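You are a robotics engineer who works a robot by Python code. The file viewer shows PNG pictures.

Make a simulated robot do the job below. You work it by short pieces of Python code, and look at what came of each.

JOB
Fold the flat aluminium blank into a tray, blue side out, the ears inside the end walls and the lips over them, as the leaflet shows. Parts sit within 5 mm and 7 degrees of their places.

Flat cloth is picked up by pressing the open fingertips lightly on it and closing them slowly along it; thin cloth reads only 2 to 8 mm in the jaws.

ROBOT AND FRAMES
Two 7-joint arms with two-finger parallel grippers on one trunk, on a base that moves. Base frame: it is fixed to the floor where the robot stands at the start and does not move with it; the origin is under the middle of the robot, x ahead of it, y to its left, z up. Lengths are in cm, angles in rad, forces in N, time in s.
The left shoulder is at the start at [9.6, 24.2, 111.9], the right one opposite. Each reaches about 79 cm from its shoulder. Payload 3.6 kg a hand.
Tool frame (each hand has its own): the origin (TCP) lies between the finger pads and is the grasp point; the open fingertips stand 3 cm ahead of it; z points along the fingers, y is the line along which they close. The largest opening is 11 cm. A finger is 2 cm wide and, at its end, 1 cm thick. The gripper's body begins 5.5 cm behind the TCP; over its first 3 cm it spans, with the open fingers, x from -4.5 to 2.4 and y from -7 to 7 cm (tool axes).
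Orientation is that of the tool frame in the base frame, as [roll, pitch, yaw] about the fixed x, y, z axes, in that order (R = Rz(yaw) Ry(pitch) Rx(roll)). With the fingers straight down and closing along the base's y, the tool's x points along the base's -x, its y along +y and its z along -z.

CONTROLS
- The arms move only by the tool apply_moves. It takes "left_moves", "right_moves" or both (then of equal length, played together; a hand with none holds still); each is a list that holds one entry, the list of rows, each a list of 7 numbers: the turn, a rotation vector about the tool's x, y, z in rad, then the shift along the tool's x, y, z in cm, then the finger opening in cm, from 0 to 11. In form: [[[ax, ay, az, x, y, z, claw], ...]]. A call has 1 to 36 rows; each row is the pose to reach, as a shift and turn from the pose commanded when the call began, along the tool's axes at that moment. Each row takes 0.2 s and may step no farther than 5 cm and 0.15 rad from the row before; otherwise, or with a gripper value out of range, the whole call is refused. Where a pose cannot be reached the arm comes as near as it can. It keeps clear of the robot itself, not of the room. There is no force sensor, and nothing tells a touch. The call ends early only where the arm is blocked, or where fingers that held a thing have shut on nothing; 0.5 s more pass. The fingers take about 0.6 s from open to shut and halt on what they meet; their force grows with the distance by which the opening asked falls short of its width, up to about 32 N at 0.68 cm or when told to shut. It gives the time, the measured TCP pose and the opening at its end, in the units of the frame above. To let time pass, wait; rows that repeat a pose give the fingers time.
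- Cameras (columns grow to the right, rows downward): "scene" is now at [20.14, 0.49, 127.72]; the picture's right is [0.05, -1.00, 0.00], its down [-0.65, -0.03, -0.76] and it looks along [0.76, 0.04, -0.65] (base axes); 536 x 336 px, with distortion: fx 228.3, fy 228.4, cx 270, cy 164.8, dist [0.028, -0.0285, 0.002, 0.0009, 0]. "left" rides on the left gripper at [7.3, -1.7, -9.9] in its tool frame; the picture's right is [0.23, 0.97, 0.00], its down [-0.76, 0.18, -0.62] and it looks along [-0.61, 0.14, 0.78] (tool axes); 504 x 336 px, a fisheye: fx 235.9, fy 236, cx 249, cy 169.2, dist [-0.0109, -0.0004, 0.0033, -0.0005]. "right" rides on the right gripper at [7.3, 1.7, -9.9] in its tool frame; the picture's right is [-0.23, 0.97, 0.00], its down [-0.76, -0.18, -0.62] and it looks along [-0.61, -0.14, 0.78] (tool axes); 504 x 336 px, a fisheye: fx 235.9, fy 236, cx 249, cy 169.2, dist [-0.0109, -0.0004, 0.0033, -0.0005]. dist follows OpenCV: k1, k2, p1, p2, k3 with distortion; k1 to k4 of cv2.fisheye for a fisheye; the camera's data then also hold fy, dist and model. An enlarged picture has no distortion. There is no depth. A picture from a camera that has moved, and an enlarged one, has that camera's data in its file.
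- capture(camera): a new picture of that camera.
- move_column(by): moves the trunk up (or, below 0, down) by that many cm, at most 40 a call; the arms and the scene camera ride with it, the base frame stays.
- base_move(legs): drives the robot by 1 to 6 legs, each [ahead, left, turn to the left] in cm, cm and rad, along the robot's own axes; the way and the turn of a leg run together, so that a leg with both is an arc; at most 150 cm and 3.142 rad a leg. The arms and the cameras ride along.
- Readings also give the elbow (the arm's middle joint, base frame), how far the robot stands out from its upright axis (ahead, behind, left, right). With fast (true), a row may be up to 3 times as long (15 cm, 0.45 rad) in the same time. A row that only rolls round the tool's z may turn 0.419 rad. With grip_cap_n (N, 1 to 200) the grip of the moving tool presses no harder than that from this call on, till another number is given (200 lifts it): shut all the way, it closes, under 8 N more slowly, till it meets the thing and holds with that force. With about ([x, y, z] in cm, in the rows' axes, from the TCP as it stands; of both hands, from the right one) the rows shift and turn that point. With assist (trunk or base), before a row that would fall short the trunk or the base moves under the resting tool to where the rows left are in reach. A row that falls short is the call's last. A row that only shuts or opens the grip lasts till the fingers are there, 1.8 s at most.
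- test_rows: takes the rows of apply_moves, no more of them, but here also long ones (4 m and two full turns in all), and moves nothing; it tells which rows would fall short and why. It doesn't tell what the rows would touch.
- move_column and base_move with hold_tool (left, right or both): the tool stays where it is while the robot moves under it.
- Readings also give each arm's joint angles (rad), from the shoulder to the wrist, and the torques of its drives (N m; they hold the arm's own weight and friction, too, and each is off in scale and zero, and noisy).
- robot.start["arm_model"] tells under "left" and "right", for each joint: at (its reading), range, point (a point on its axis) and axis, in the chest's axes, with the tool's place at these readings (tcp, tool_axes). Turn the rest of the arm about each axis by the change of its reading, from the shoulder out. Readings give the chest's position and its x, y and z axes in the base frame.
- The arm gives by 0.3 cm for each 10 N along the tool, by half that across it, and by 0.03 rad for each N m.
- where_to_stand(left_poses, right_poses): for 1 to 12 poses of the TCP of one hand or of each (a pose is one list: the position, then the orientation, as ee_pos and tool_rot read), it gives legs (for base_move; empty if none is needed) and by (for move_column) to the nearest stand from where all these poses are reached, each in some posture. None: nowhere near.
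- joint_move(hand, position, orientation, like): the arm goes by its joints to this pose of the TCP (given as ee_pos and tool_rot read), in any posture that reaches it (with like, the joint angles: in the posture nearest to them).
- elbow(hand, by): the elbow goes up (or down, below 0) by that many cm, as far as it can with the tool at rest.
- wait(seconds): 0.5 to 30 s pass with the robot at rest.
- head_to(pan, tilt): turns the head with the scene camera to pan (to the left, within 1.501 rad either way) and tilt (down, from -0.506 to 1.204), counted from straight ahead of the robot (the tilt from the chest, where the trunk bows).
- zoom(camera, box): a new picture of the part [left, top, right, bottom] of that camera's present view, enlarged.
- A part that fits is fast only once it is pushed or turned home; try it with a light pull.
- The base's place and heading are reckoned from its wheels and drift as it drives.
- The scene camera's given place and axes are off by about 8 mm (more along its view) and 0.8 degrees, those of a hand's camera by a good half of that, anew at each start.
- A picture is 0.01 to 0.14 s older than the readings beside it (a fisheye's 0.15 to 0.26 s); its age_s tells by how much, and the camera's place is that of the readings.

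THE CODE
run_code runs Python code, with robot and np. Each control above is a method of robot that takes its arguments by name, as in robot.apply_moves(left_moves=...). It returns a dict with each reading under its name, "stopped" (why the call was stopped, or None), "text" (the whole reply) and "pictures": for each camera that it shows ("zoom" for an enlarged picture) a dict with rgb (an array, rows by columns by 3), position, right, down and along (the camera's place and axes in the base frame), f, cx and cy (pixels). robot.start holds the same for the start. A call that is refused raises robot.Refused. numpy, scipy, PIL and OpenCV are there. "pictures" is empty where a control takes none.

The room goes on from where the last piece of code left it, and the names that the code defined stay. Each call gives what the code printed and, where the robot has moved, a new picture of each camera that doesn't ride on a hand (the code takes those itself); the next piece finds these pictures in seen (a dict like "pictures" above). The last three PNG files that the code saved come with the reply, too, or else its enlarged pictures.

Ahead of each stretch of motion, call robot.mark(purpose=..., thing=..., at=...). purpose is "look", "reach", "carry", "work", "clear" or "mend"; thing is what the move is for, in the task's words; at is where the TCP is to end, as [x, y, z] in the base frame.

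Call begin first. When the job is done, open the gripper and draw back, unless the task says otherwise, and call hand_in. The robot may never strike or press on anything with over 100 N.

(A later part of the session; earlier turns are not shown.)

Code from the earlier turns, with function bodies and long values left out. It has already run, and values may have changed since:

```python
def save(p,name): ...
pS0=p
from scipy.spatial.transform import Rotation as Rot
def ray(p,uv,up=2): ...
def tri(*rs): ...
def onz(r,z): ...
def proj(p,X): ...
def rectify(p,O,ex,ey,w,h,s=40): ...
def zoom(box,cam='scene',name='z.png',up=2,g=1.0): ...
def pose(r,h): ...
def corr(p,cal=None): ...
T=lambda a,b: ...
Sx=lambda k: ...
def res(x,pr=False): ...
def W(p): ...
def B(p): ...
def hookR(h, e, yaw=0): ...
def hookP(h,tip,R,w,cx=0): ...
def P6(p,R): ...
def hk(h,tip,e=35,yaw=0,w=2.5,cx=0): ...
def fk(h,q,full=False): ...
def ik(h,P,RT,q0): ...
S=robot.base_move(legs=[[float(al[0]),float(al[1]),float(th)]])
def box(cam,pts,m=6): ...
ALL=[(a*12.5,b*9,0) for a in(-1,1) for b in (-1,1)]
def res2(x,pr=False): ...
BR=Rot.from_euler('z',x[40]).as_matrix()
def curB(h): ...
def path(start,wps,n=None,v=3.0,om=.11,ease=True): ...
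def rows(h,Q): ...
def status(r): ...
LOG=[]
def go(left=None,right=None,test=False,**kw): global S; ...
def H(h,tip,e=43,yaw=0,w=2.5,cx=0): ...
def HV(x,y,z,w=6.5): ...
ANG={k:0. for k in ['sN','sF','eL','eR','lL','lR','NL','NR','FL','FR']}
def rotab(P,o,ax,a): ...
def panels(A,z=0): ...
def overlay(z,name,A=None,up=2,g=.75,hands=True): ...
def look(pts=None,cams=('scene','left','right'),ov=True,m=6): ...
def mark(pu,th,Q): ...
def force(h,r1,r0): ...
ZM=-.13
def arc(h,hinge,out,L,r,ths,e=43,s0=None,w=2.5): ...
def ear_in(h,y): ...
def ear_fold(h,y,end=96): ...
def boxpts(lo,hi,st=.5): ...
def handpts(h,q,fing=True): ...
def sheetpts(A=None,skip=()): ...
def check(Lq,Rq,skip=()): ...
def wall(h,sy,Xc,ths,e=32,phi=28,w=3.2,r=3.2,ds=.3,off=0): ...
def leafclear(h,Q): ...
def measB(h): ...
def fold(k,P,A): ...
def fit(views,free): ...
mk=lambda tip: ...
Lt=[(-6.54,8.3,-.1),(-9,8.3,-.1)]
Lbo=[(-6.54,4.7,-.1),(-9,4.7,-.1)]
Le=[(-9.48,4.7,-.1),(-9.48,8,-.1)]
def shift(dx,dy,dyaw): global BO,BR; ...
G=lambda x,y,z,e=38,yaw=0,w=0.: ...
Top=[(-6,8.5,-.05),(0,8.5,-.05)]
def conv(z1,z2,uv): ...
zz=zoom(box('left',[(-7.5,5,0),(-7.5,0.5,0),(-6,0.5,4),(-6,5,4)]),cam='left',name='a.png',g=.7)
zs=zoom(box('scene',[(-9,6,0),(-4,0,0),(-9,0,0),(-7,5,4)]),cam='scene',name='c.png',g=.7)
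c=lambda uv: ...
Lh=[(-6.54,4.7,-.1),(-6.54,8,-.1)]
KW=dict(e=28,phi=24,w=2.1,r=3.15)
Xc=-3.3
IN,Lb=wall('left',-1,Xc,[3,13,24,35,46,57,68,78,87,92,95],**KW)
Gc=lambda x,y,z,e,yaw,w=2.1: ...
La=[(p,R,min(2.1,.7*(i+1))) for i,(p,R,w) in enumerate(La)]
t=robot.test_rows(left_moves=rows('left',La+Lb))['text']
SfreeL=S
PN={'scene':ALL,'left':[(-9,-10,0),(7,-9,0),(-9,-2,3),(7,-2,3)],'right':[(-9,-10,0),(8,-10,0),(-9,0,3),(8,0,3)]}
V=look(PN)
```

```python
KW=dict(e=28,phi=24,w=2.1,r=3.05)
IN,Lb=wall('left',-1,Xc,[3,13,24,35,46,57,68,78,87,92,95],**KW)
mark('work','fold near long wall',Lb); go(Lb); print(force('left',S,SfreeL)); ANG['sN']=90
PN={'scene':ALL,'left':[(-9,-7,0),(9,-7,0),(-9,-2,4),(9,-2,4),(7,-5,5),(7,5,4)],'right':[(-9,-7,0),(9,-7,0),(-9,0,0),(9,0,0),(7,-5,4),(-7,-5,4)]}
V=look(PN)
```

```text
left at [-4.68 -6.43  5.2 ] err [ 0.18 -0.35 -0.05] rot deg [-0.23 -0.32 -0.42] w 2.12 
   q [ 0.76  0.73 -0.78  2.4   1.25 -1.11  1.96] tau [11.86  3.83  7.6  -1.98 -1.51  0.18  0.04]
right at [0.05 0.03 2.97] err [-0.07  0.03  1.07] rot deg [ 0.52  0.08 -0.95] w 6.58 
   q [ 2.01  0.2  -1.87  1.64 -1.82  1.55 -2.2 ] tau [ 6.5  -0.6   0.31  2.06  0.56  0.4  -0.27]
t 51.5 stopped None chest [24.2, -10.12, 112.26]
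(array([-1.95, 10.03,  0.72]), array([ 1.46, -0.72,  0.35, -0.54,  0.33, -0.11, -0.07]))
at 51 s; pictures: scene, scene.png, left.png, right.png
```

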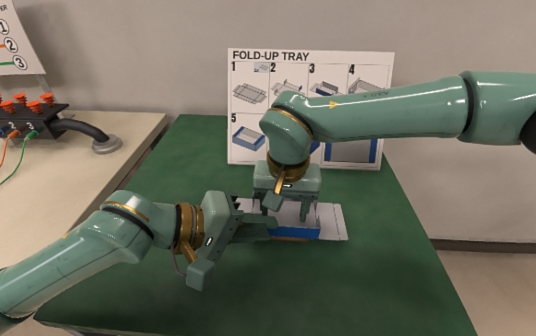

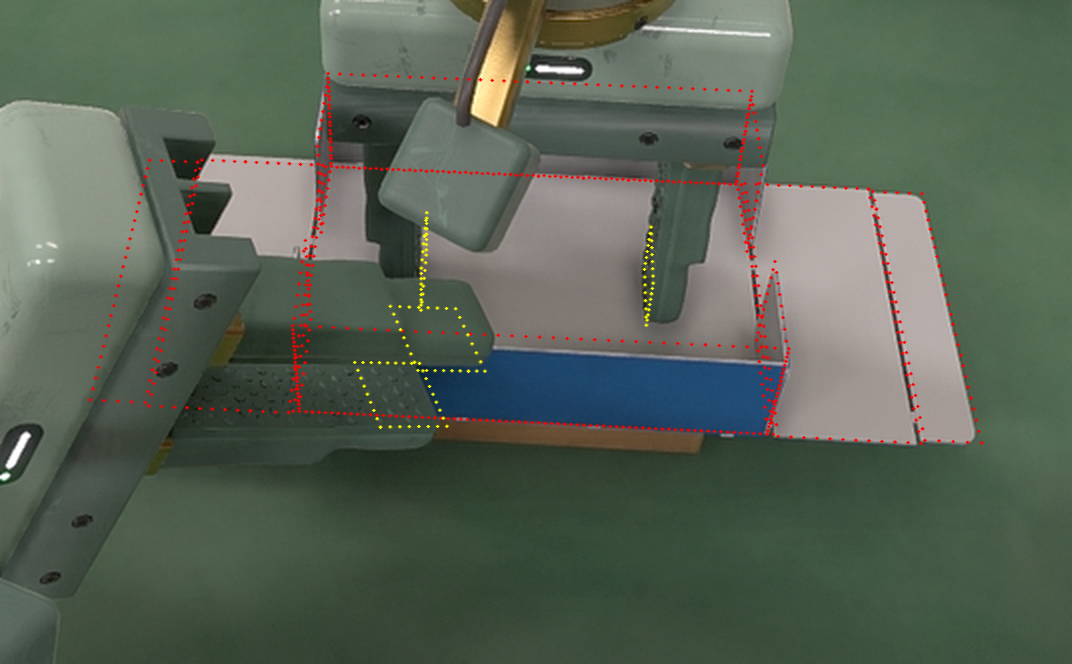

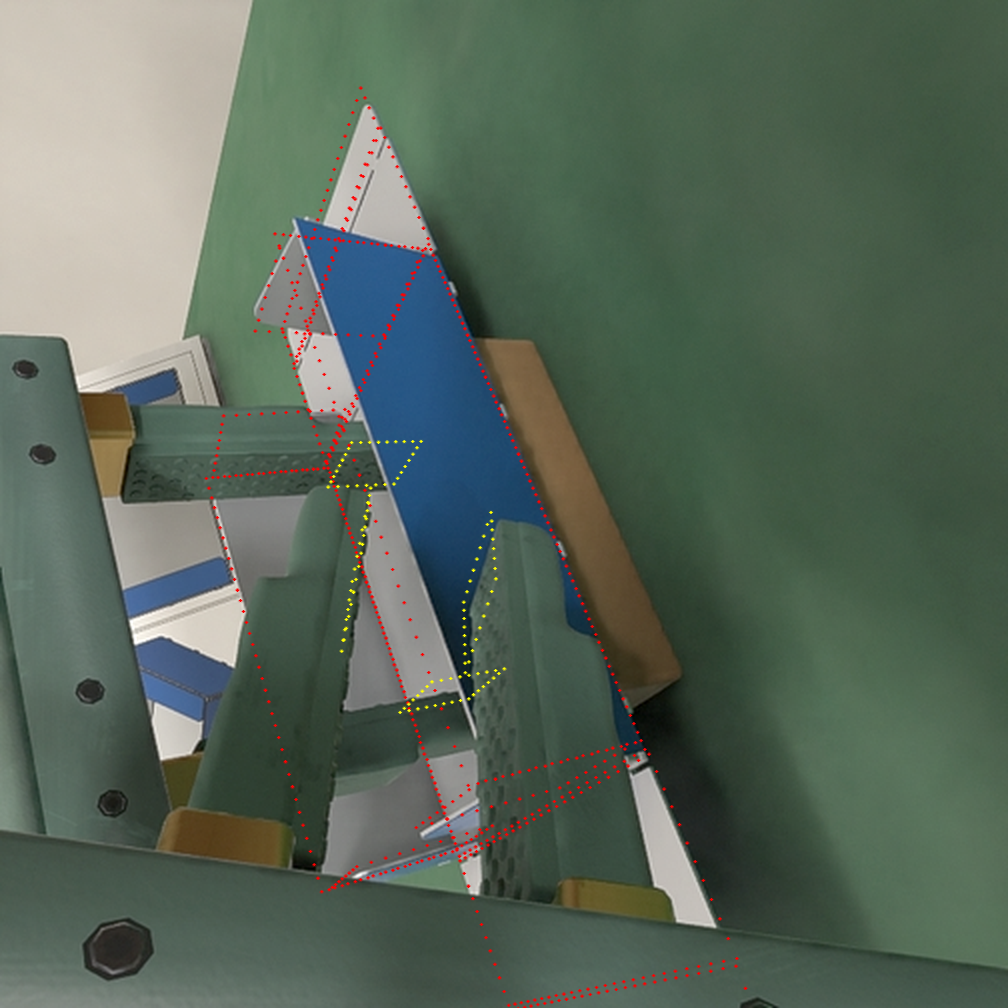

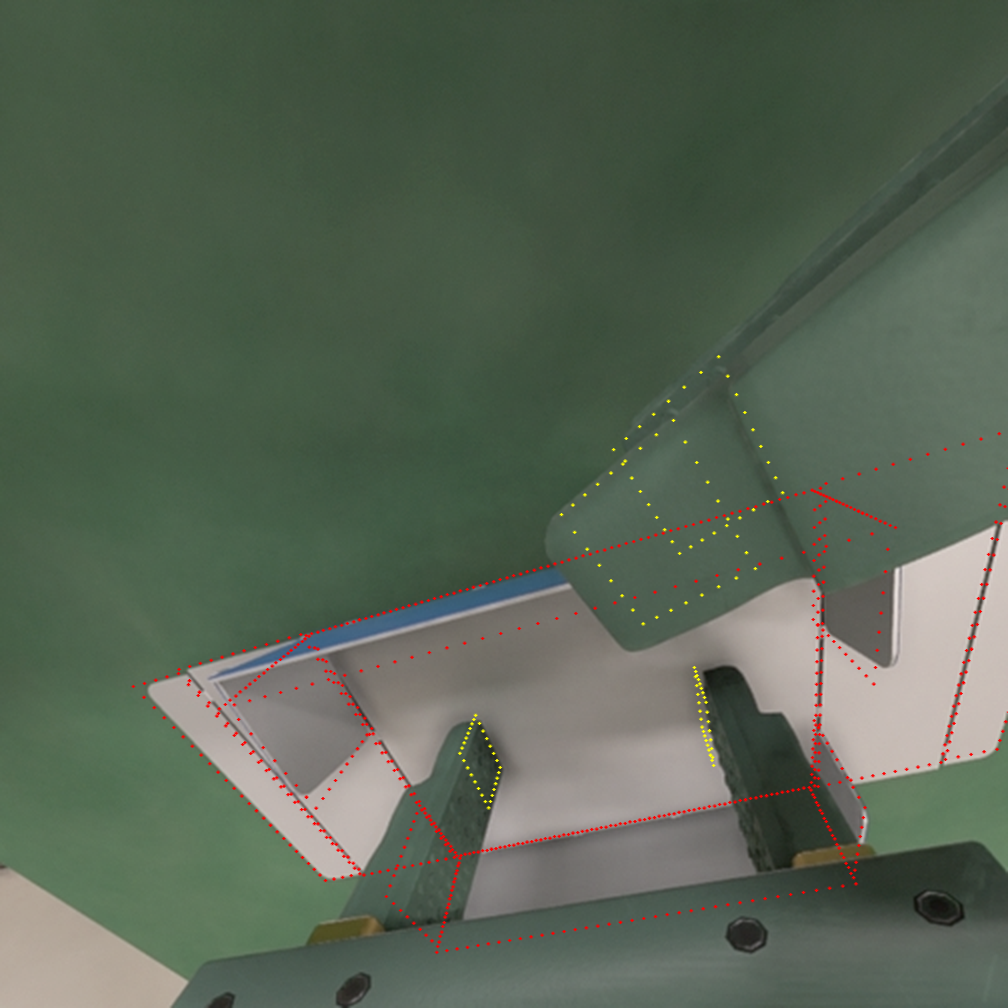

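```python
TopN=[(-6,-8.5,-.05),(6,-8.5,-.05)]
x=fit([(V['scene'],[('eR',(10.6,4.5,0),(869,189)),('eR',(10.6,-4.5,0),(916,443)),('eL',[(-10.6,4.5,0),(-7,4.5,0)],(212,155)),('eR',[(10.6,-4.5,-.1),(7,-4.5,-.1)],(780,437)),('sN',[(-6,-4.56,-.1),(6,-4.56,-.1)],(500,420)),('sN',TopN,(500,349)),('sN',TopN,(780,364))]),
(V['right'],[('eR',(10.6,-4.5,0),(190,669)),('eR',(10.6,4.5,0),(365,873)),('eL',(-10.6,4.5,0),(939,768)),('eL',(-10.6,-4.5,0),(997,521)),('sN',[(-6,-4.56,-.1),(6,-4.56,-.1)],(550,567)),('sN',TopN,(565,586)),('sN',TopN,(215,679))])],['sN'])
a=min(95+88.5-x[0],102); print(a)
IN,Lb=wall('left',-1,Xc,[(95+a)/2,a],**KW); go(Lb)
Lq=[Gc(-3.4,-4.9,2.9,28,24),Gc(-4.4,-5.7,3.0,29,21)]; mark('clear','near long wall',Lq); go(Lq)
ANG['sN']=88
V=look(PN)
```

```text
{'sN': (78.9, 0.5)}
[[-0.06  0.15  0.05 -0.78 -0.03 -0.83]
 [-0.07  0.67 -0.32  0.52 -0.87 -3.5 ]]
[ -1.  -0.   1.  -3.   2.  -3.   3.  -5.  -6.   5.  -6.  -4.   0. -19.  17.   5. -30.  18.  12.  -6.]
102
left at [-4.74 -6.    5.22] err [ 0.12 -0.28  0.02] rot deg [-0.2  -0.25 -0.37] w 2.13 
   q [ 0.76  0.73 -0.78  2.38  1.25 -1.1   1.96] tau [12.2   3.48  7.57 -1.85 -1.44  0.43 -0.05]
right at [0.06 0.04 2.97] err [-0.06  0.04  1.07] rot deg [ 0.52  0.08 -0.95] w 6.58 
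   q [ 2.01  0.2  -1.87  1.64 -1.82  1.55 -2.2 ] tau [ 6.45 -1.29  0.34  2.06  0.57  0.33 -0.33]
t 52.1 stopped None chest [24.2, -10.11, 112.26]
left at [-5.94 -7.33  5.39] err [0.08 0.06 0.02] rot deg [ 0.09 -0.08  0.17] w 2.08 
   q [ 0.76  0.8  -0.78  2.42  1.33 -1.08  1.9 ] tau [10.29  3.36  4.72  0.73  0.15  0.88  0.03]
right at [0.06 0.05 2.97] err [-0.06  0.05  1.07] rot deg [ 0.4   0.03 -0.89] w 6.58 
   q [ 2.01  0.2  -1.87  1.64 -1.82  1.55 -2.2 ] tau [ 6.18 -0.62  0.21  1.64  0.25  0.07 -0.27]
t 53.1 stopped None chest [24.27, -10.09, 112.25]
at 53 s; pictures: scene, scene.png, left.png, right.png
```

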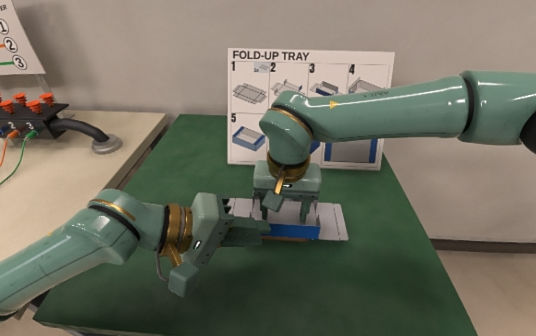

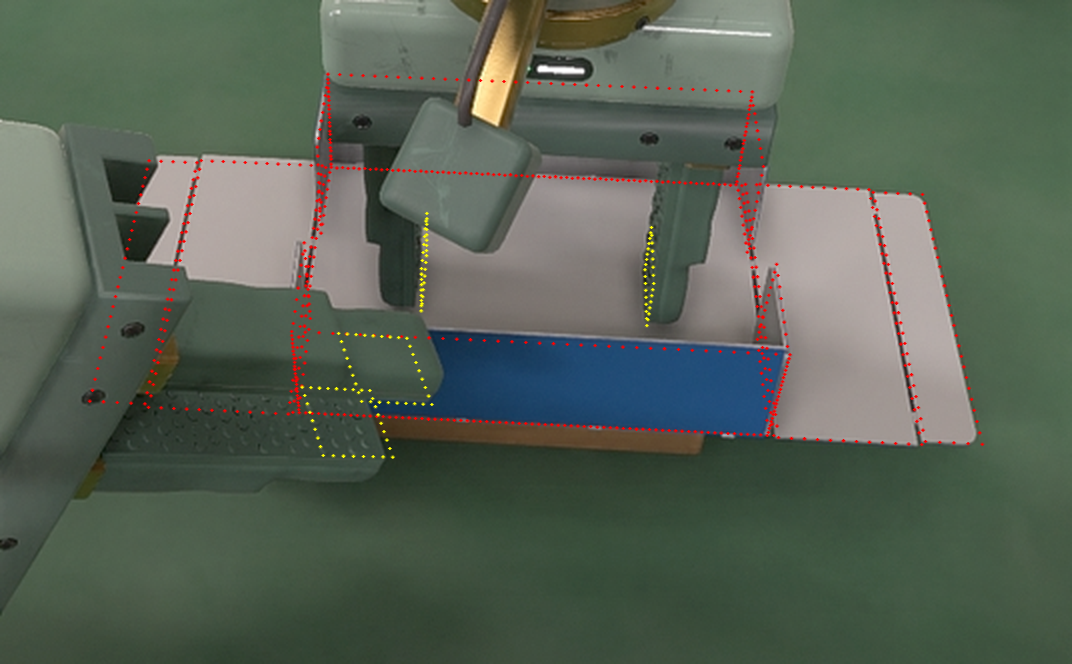

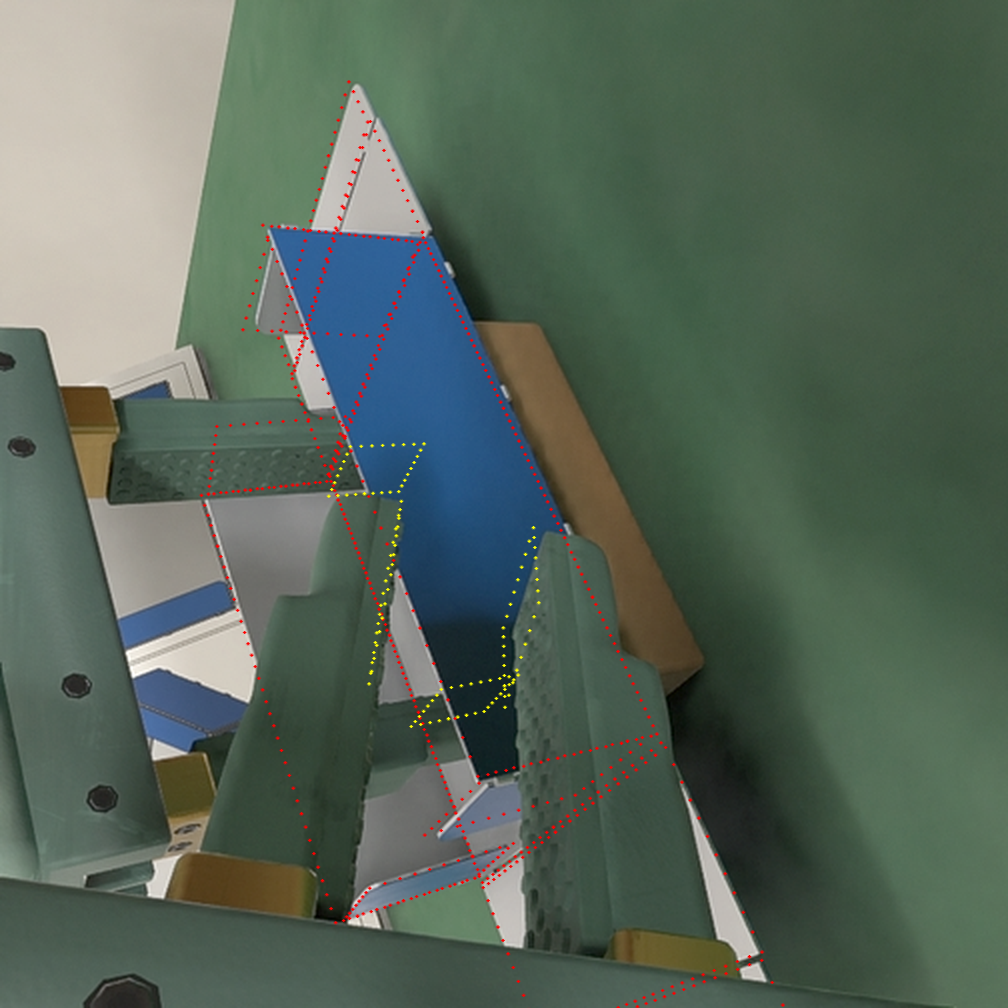

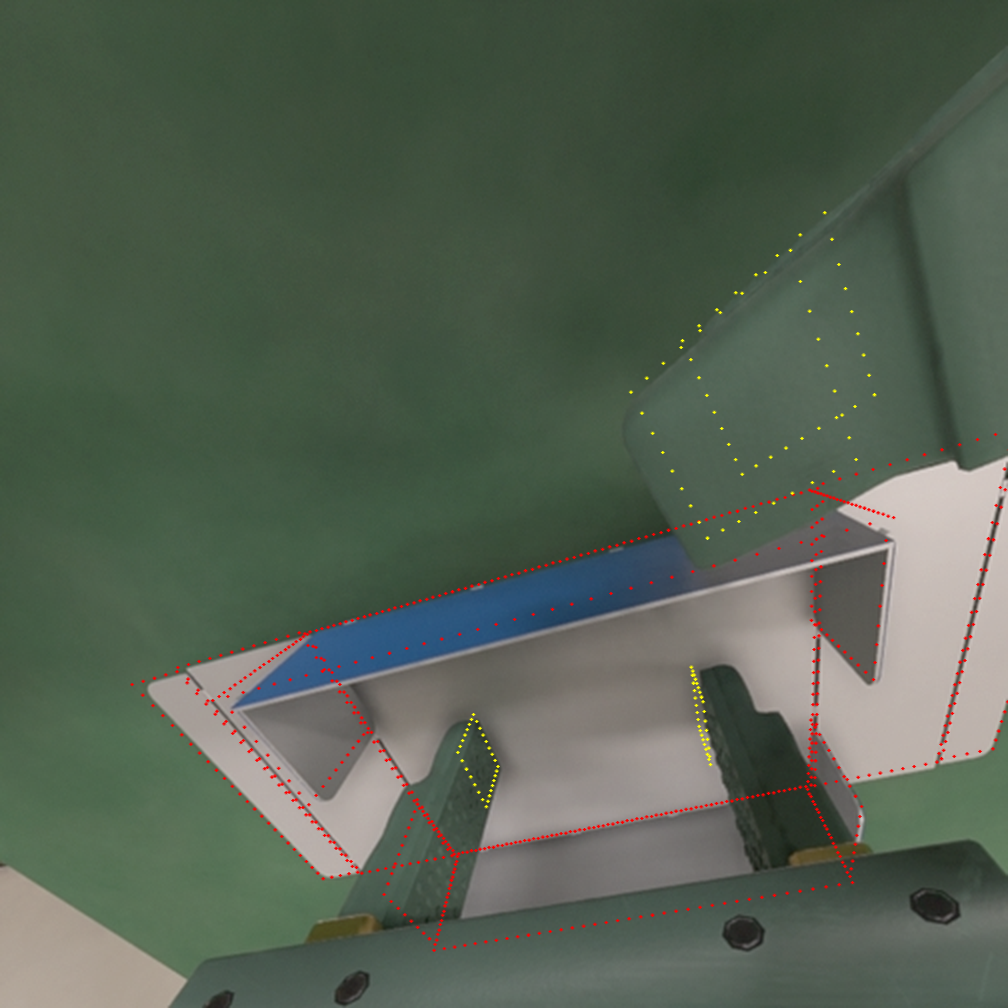

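```python
BotN=[(-6,-4.56,-.1),(6,-4.56,-.1)]
x=fit([(V['scene'],[('eR',(10.6,4.5,0),(869,189)),('eR',(10.6,-4.5,0),(916,443)),('eL',(-10.6,4.5,0),(203,155)),('eR',[(10.6,-4.5,-.1),(7,-4.5,-.1)],(780,437)),('sN',BotN,(500,420)),('sN',TopN,(432,330)),('sN',TopN,(780,346))])],['sN'])
x2=fit([(V['right'],[('eR',(10.6,-4.5,0),(189,669)),('eR',(10.6,4.5,0),(363,871)),('eL',(-10.6,4.5,0),(935,767)),('eL',[(-10.66,4.5,0),(-10.66,0,0)],(1003,490)),('sN',BotN,(660,537)),('sN',(6.42,-4.56,-.1),(312,632)),('sN',(-6.42,-8.5,-.05),(890,542)),('sN',(6.42,-8.5,-.05),(232,709))])],['sN'])
```

```text
{'sN': (90.4, 0.9)}
[[-0.04  0.15 -0.03 -0.01 -0.05 -0.56]]
[-1. -0.  2. -0. -1. -0.  0. -1.  1. -1.]
{'sN': (91.3, 0.6)}
[[-0.03  0.19 -0.1   0.09  0.24 -0.33]]
[-2. -1.  2.  1. -0. -0.  1. -1.  3. -1.  0.  0. -2.  1.]
at 53 s; pictures: none, as the robot has not moved
```

```python
ANG['sN']=90.7; shift(-.04,.13,-.5)
def endwall(h,y,ths,e=30,w=2.7,r=3.5):
    s=1 if h=='right' else -1; R=hookR(h,e); d=R[:,2]; n=np.array([-s*np.sin(np.radians(e)),0,np.cos(np.radians(e))]); e0=np.array([s*12.26,y,ZM-.06])
    IN=[H(h,e0+a*d-c*n,e,w=w) for c,a in ((.7,-1.2),(.5,.2),(.35,1.4),(.3,2.3))]
    return IN,arc(h,(s*6.66,y,ZM),(s,0,0),5.6,r,ths,e=e,s0=2.35,w=w)
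IN,Lb=endwall('left',2.7,[3,12,22,33,45,57,69,80,89,95,98])
La=path(curB('left'),[Gc(-9.8,-6.0,3.0,30,12,2.7),G(-13.0,0,1.9,30,2,2.7),IN[0]],n=9)+IN[1:]
La=[(p,R,2.7) for p,R,w in La]
check(La+Lb,[measB('right')]); t=robot.test_rows(left_moves=rows('left',La+Lb))['text']; print(t); assert 'every row' in t
print('elbows',np.array([B(r['left_elbow']) for r,_ in LOG[-12:]]))
```

```text
hands [3.5 3.8 4.4 4.7 5.  5.7 6.5 6.9 7.2 5.9 4.8 4.1 3.8 3.7 3.5 3.2 2.7 2.2 1.6 1.1 0.7 0.7 0.7]
L-sheet [1.6 1.9 2.7 2.4 1.9 1.7 1.7 1.5 1.4 0.6 0.4 0.4 0.1 0.1 0.1 1.  1.5 1.5 1.5 0.9 0.4 0.  0. ]
R-sheet [0.1 0.1 0.1 0.1 0.1 0.1 0.1 0.1 0.1 0.1 0.1 0.1 0.1 0.1 0.1 0.1 0.1 0.1 0.1 0.1 0.1 0.1 0.1]
minZ [-0.  -0.  -0.  -0.  -0.  -0.  -0.  -0.1 -1.1 -1.6 -2.1 -2.5 -1.9 -1.  -0.  -0.  -0.  -0.  -0.  -0.  -0.  -0.  -0. ]
every row is in reach
elbows [[-34.61 -11.96   9.93]
 [-34.63 -12.27   9.9 ]
 [-33.69 -11.27  10.83]
 [-41.97 -16.58   8.79]
 [-41.11 -16.19   8.92]
 [-41.3  -16.16   8.76]
 [-41.23 -15.91   9.1 ]
 [-44.   -17.54  10.58]
 [-44.07 -28.63   0.39]
 [-44.2  -24.42   2.65]
 [-43.8  -24.29   3.04]
 [-45.49 -24.98   4.19]]
at 53 s; pictures: scene
```

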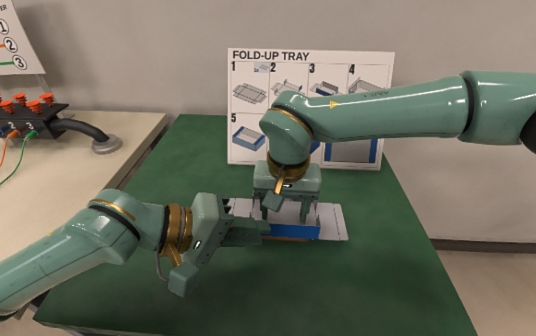

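```python
def simarm(h,Q):
    q=np.array(S[h+'_joint angles']); C=np.array(S['chest position']); CA=np.array(S['chest axes']).T; o=[]
    for p,R,w in Q:
        P=CA.T@(W(p)-C); RT=CA.T@BR@R
        for it in range(12):
            p1,R1,pts,axs=fk(h,q,True); J=np.vstack([np.cross(axs,p1-pts).T/30,axs.T]); er=np.r_[(P-p1)/30,Rot.from_matrix(RT@R1.T).as_rotvec()]
            q=q+.5*np.linalg.pinv(J)@er
        o.append(np.r_[B(C+CA@fk(h,q,True)[2][3]),q])
    return np.array(o)
print(simarm('left',La+Lb)[::2])
print('beige far right corner',tri(ray(corr(pS0),(240,231)),ray(corr(p0right),(955,397))))
```

```text
[[-47.37 -25.96   5.62   0.77   0.88  -0.75   2.4    1.46  -1.03   1.77]
 [-50.05 -27.6    8.49   0.77   1.01  -0.7    2.33   1.81  -0.99   1.43]
 [-49.68 -26.57   8.69   0.82   0.99  -0.68   2.14   2.1   -1.13   1.17]
 [-47.52 -23.55   7.99   0.92   0.88  -0.71   1.87   2.29  -1.33   1.01]
 [-46.02 -22.19   7.23   0.94   0.82  -0.73   1.72   2.33  -1.41   0.92]
 [-44.75 -21.51   6.3    0.94   0.76  -0.75   1.72   2.26  -1.37   0.94]
 [-44.3  -21.12   6.16   0.95   0.75  -0.76   1.73   2.24  -1.35   0.96]
 [-44.45 -20.6    6.94   0.99   0.75  -0.76   1.75   2.25  -1.36   1.01]
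 [-44.21 -19.91   7.46   1.02   0.74  -0.77   1.77   2.24  -1.36   1.06]
 [-43.64 -19.21   7.64   1.05   0.72  -0.79   1.78   2.22  -1.35   1.1 ]
 [-43.   -18.65   7.58   1.06   0.7   -0.8    1.78   2.19  -1.34   1.12]
 [-42.68 -18.43   7.49   1.07   0.68  -0.81   1.78   2.18  -1.34   1.13]]
beige far right corner (array([91.27, 58.9 , 87.04]), array([0.18, 0.18]))
at 53 s; pictures: none, as the robot has not moved
```

```python
mark('reach','left end wall',La); go(La); SfreeL=S; print(B(S['left_elbow']))
PE={'scene':ALL,'left':[(-13,-5,0),(-13,5,0),(-4,5,4),(-4,-5,4),(0,-5,4)]}
V=look(PE,cams=('scene','left'))
```

```text
left at [-12.31   2.67   1.01] err [ 0.03 -0.03 -0.06] rot deg [-0.06 -0.02  0.18] w 2.74 
   q [ 0.95  0.75 -0.78  1.73  2.23 -1.33  0.94] tau [13.5   3.65  6.5   1.04  0.74  0.83  0.04]
right at [ 0.1  -0.1   2.97] err [-0.06  0.03  1.07] rot deg [ 0.4   0.03 -0.55] w 6.58 
   q [ 2.01  0.2  -1.87  1.64 -1.82  1.55 -2.21] tau [ 6.14 -0.16  0.24  1.29  0.25  0.05 -0.15]
t 55.9 stopped None chest [24.26, -10.09, 112.25]
[-44.33 -21.07   5.62]
at 56 s; pictures: scene, scene.png, left.png
```

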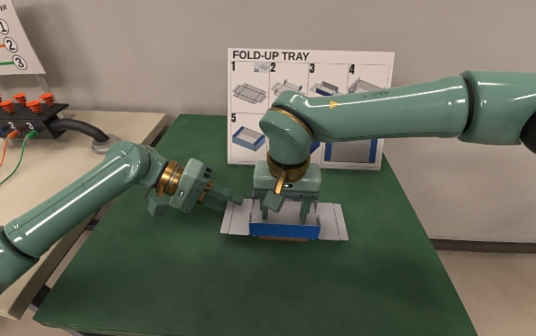

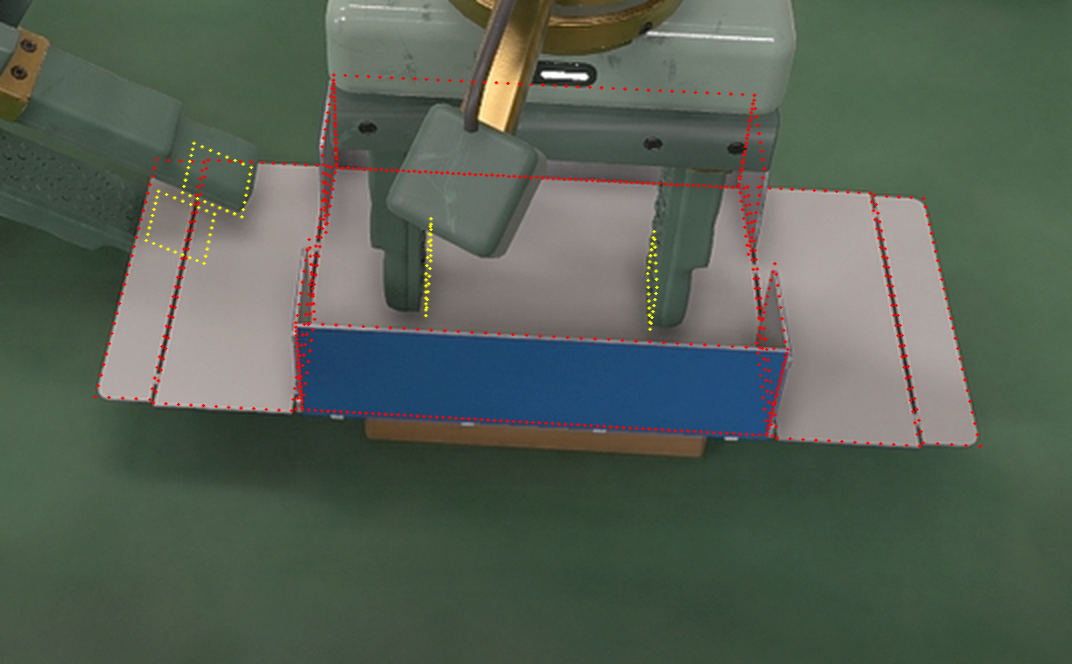

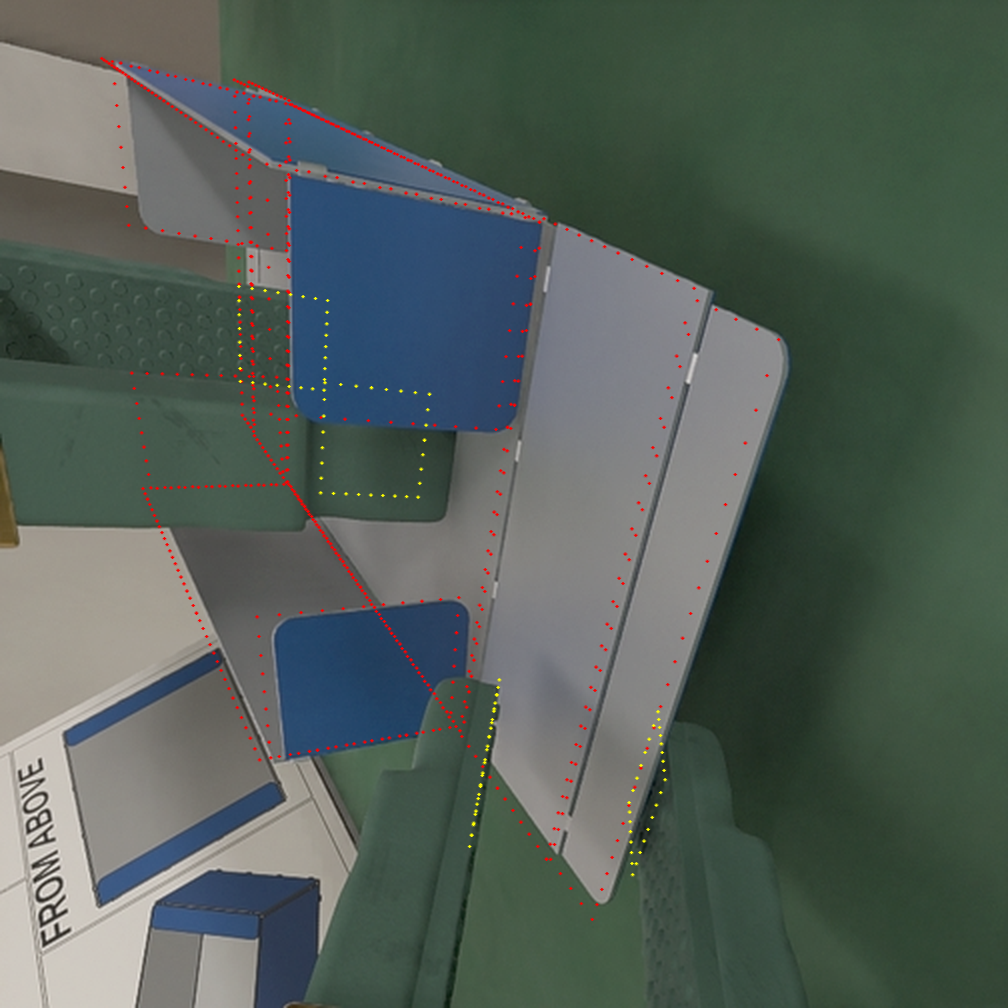

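```python
zz=zoom(box('left',[(-11,-5,0),(-7,0,0),(-6,0,4),(-6,-5,4),(6.5,-4.5,4)]),cam='left',name='a.png',g=.7); Vw=V
mark('work','fold left end wall',Lb); go(Lb); print(force('left',S,SfreeL)); ANG['eL']=90
PE={'scene':[(-10,-5,0),(-10,5,6),(-3,5,6),(-3,-5,0)],'left':[(-8,-5,0),(-8,5,0),(-6,5,6),(-6,-5,6),(0,-5,4)],'right':[(-8,-5,0),(-8,5,0),(-6,5,6),(-7,-5,6),(-3,-5,0)]}
V=look(PE,cams=('scene','right'))
```

```text
left at [-8.35  2.74  6.12] err [-0.2   0.04  0.11] rot deg [0.06 0.38 0.36] w 2.76 
   q [ 1.07  0.69 -0.81  1.79  2.17 -1.33  1.14] tau [14.62 -2.11  6.18  1.83  1.27  1.81  0.  ]
right at [ 0.15 -0.1   2.97] err [-0.01  0.03  1.07] rot deg [ 0.23  0.02 -0.6 ] w 6.58 
   q [ 2.01  0.2  -1.87  1.64 -1.82  1.55 -2.21] tau [ 5.96 -1.4   1.16  1.17  0.27 -0.41 -0.15]
t 58.4 stopped None chest [24.22, -9.85, 112.38]
(array([10.6 ,  2.46,  0.21]), array([ 0.6 , -1.49,  0.19, -0.44,  0.07, -0.17, -0.04]))
at 58 s; pictures: scene, a.png, scene.png, right.png
```

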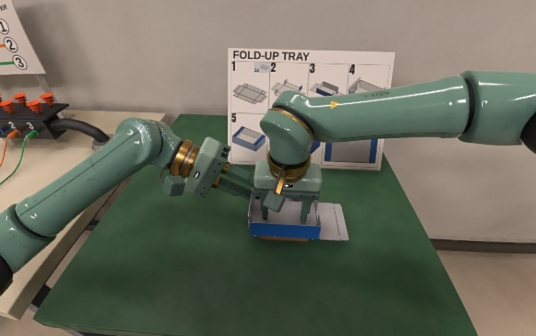

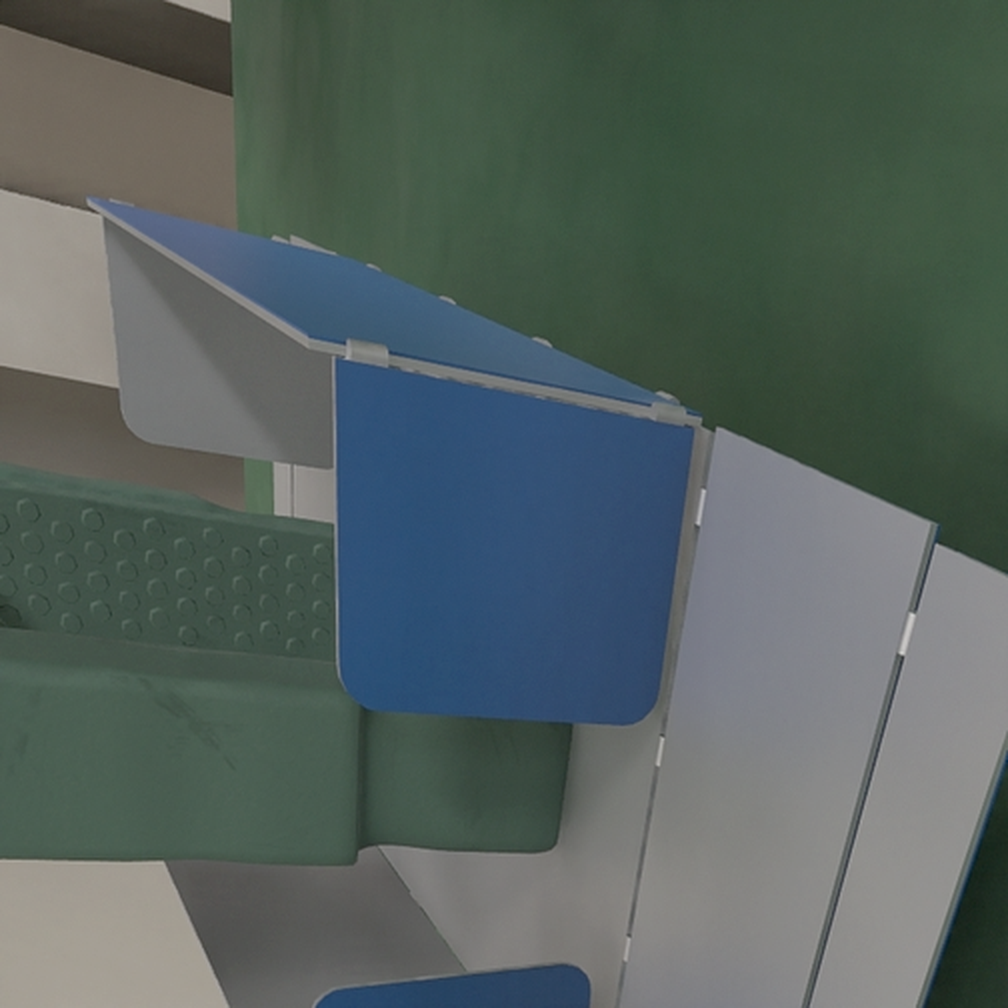

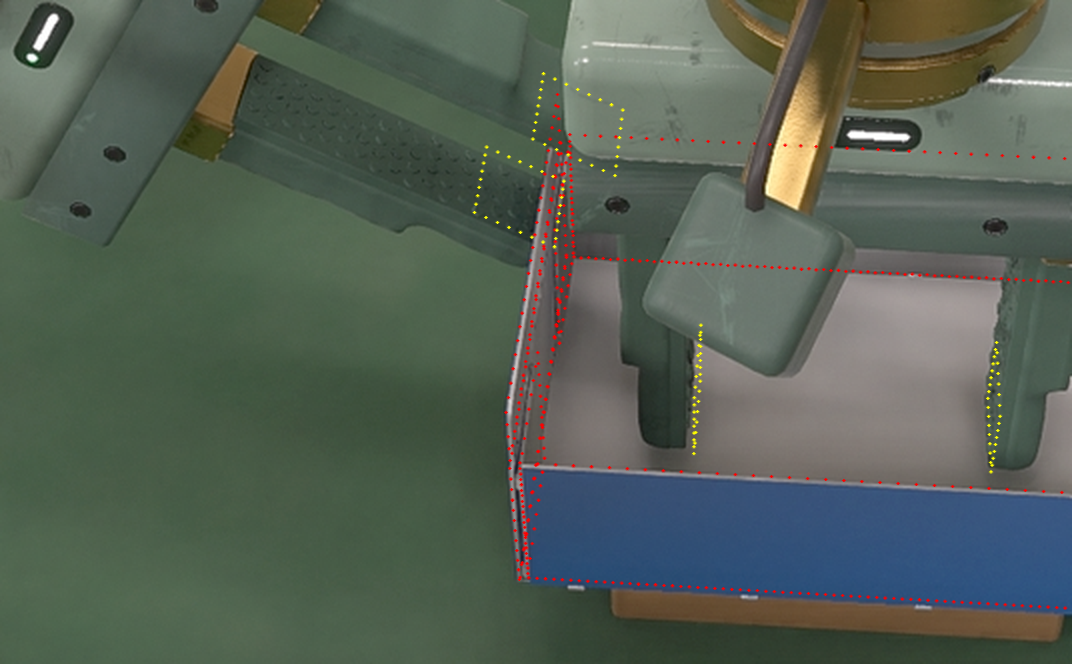

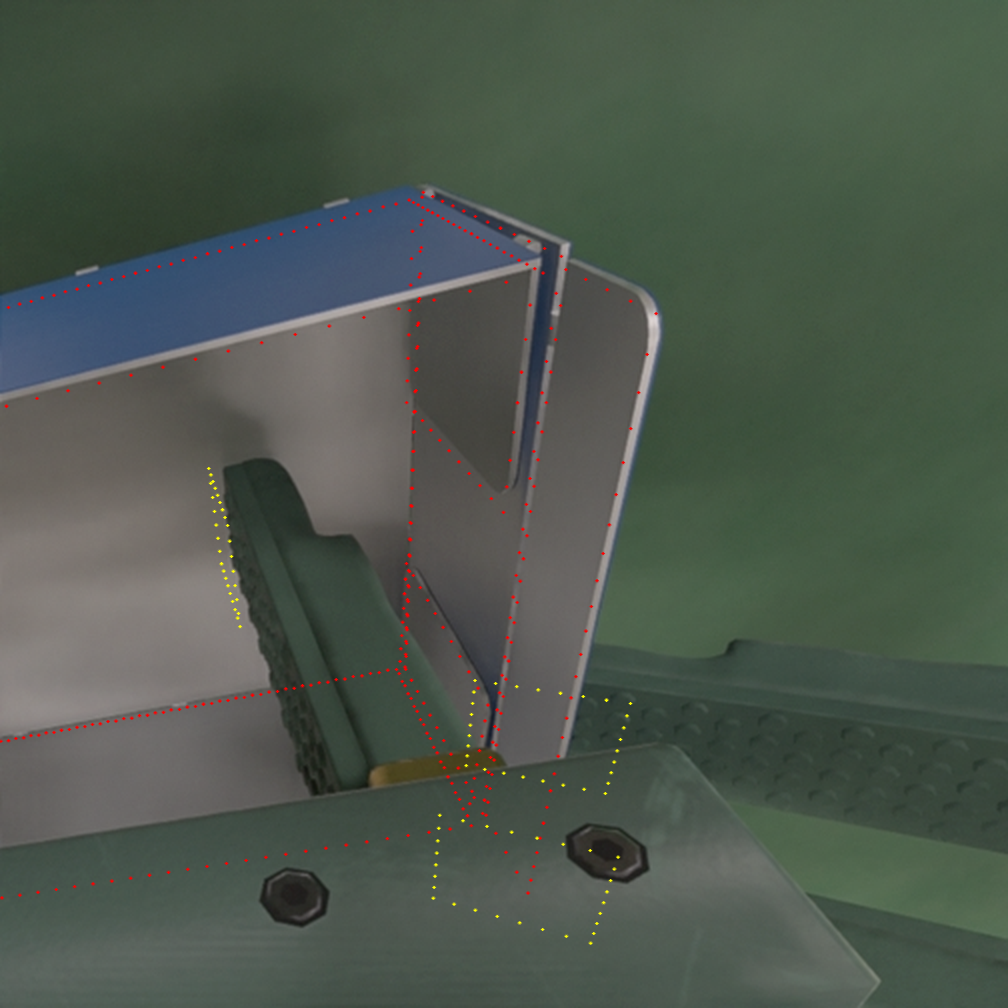

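```python
c=lambda uv:conv(zz,Vw['left'],uv)
Nt=[(-6.54,-8.3,-.1),(-9,-8.3,-.1)]; Nb=[(-6.54,-4.7,-.1),(-9,-4.7,-.1)]; Ne=[(-9.48,-4.7,-.1),(-9.48,-8,-.1)]; Nh=[(-6.54,-4.7,-.1),(-6.54,-8,-.1)]
ANG['eL']=0
fit([(Vw['left'],[('eL',(-6.72,-4.5,0),c((717,428))),('eL',(-10.6,-4.5,0),c((932,522))),('floor',(-6.66,-3.78,0),c((701,507))),('floor',(-6.66,-1.26,0),c((660,751))),('floor',(-6.66,1.26,0),c((627,949))),('eL',(-10.6,4.5,0),(556,854)),('eR',(10.6,-4.5,0),c((290,236))),
('sN',(-6.42,-8.5,-.05),c((308,344))),('sN',(6.42,-8.5,-.05),c((87,201))),('NL',Nt,c((337,365))),('NL',Nt,c((340,670))),('NL',Nb,c((693,432))),('NL',Nb,c((660,690))),('NL',Ne,c((385,711))),('NL',Ne,c((620,725))),('NL',Nh,c((400,369))),('NL',Nh,c((640,418))),
('FL',Le,(295,617)),('FL',Le,(450,602)),('FL',Lt,(275,640)),('FL',Lt,(286,755)),('sF',Top,(173,530))])],['sN','sF','NL','FL']); ANG['eL']=90
Lq=[G(-7.4,2.7,3.4,30,0,2.7),G(-9,2.5,3.8,33,0,2.7)]
Lq+=path(Lq[-1],[G(-10.5,1.8,6.0,46,0,3.2),G(-9.5,.8,7.6,65,0,4),HV(-2.2,0,7.2,4.5),HV(-1,0,4,4.5),HV(-1,0,.8,4.5)],n=15)
INr,Rb=endwall('right',0,[3,12,22,33,45,57,69,80,89,95,98])
Rq=[HV(0.1,0,0),HV(0.1,0,2.2)]
Rq+=path(Rq[-1],[HV(1,0,5.2,6),H('right',(11.5,0,4.8),e=62,w=3.5),H('right',(14.2,0,2),e=38,w=2.7),INr[0]],n=15)
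check(Lq,Rq); go(Lq,Rq,test=True); print(simarm('right',Rq+INr+Rb)[::4])
```

```text
{'sN': (91.2, 0.3), 'sF': (85.9, 0.6), 'NL': (88.8, 1.1), 'FL': (89.8, 1.1)}
[[ 0.06  0.05 -0.27  0.08 -0.01  0.2 ]]
[-0. -1. -1.  1. -0. -0. -0. -0.  0. -1.  2.  1.  1. -1.  1. -1.  0.  0. -1.  0.  1. -0.  1.  0.  1. -1.  0. -0. -1.  1.  2.]
hands [ 1.1  2.4  3.   3.9  5.1  6.8  8.6 10.3 11.5 11.7 11.4 11.1 10.7 10.2  9.4  9.2  9.1]
L-sheet [0.5 1.1 1.7 2.4 3.  3.4 3.7 3.9 3.6 2.9 2.2 1.9 2.  2.  2.2 1.9 0.9]
R-sheet [0.1 2.  1.9 2.1 1.6 1.2 1.5 2.8 2.7 3.5 4.2 3.9 3.6 3.2 2.5 1.8 1.4]
minZ [-0.   2.2  3.6  4.3  5.   4.7  4.5  4.4  4.3  4.3  3.9  3.3  2.5  1.6  0.8 -0.2 -1.1]
17 every row is in reach
[[ 26.98  -8.19  28.97   2.01   0.2   -1.87   1.64  -1.82   1.55  -2.22]
 [ 30.31  -9.33  31.35   2.09   0.31  -1.81   1.7   -1.75   1.59  -2.28]
 [ 42.98 -14.41  26.59   1.95   0.76  -1.69   1.92  -1.66   1.35  -2.42]
 [ 49.   -20.49  21.31   1.69   1.04  -1.56   1.92  -1.35   1.12  -2.76]
 [ 49.67 -22.35  17.15   1.43   1.08  -1.47   1.84  -1.04   0.97  -3.12]
 [ 48.28 -20.66  16.17   1.41   1.    -1.49   1.84  -1.08   0.88  -3.04]
 [ 48.34 -20.28  17.55   1.49   1.01  -1.48   1.89  -1.1    0.89  -2.94]
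 [ 47.41 -18.96  18.09   1.53   0.96  -1.49   1.91  -1.13   0.86  -2.83]]
at 58 s; pictures: scene
```

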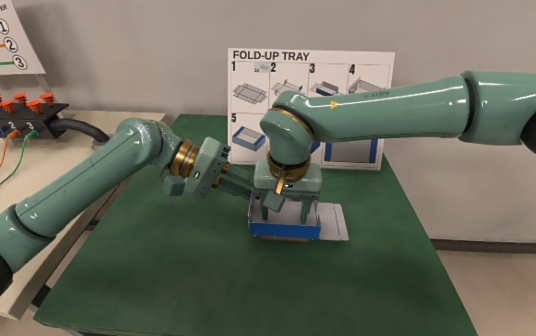

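```python
ANG['sN']=91
Lq=[G(-7.4,2.7,3.4,30,0,2.7),G(-9,2.5,3.8,33,0,2.7)]
Lq+=path(Lq[-1],[G(-10.2,1.8,6.0,46,0,3.2),G(-9.2,.8,7.6,65,0,4.2),HV(-1.8,0,7.2,4.2),HV(-.3,0,4,4.2),HV(-.3,0,.8,4.2)],n=15)
INr,Rb=endwall('right',-2.5,[3,12,22,33,45,57,69,80,89,95,98])
Rq=[HV(0.1,-.1,0),HV(0.1,-.1,2.3)]
Rq+=path(Rq[-1],[HV(.8,-.1,5.5,6),H('right',(11.5,-1.5,5.0),e=62,w=3.5),H('right',(14.2,-2.5,2),e=38,w=2.7),INr[0]],n=15)
check(Lq,Rq)
Rall=Rq+INr[1:]+Rb; Lall=Lq+[HV(-.3,0,0,4.2)]*(len(Rall)-len(Lq))
t=robot.test_rows(left_moves=rows('left',Lall),right_moves=rows('right',Rall))['text']; print(t); assert 'every row' in t
mark('reach','right end wall; floor to hold down',Rq); go(Lq,Rq); SfreeL=S
V=look({'scene':ALL,'left':[(-7,-5,6),(7,5,0),(8,-5,4),(-7,5,6)],'right':[(4,-5,4),(13,-5,0),(4,5,4),(13,5,0)]})
```

```text
hands [ 1.2  2.4  2.8  3.4  4.4  6.1  7.9  9.6 10.9 11.2 11.  10.8 10.5  9.8  8.9  8.7  8.5]
L-sheet [0.5 1.1 1.7 2.3 2.9 3.3 3.7 3.7 3.3 2.7 2.1 1.9 2.3 2.6 3.  2.4 0.9]
R-sheet [0.1 2.  2.1 2.5 2.1 1.4 1.5 2.8 3.  3.8 4.4 4.  3.7 3.2 2.5 1.8 1.4]
minZ [-0.   2.3  3.6  4.3  5.1  5.   4.8  4.6  4.5  4.5  4.1  3.4  2.5  1.7  0.8 -0.2 -1.1]
every row is in reach
left at [-0.32  0.    3.88] err [-0.02  0.    0.08] rot deg [-0.17  0.26  0.24] w 4.21 
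   q [ 1.75  0.2  -1.52  1.61  2.19 -1.98  2.06] tau [16.82  0.31  7.23 -1.83  0.16  0.12  0.06]
right at [15.65 -2.56  2.34] err [ 0.08 -0.06 -0.13] rot deg [ 0.    0.02 -0.39] w 2.81 
   q [ 1.19  1.13 -1.2   1.95 -1.2   1.   -3.  ] tau [11.04  4.73  7.26  2.48  0.59 -0.09  0.02]
t 62.9 stopped None chest [24.37, -9.9, 112.15]
at 63 s; pictures: scene, scene.png, left.png, right.png
```

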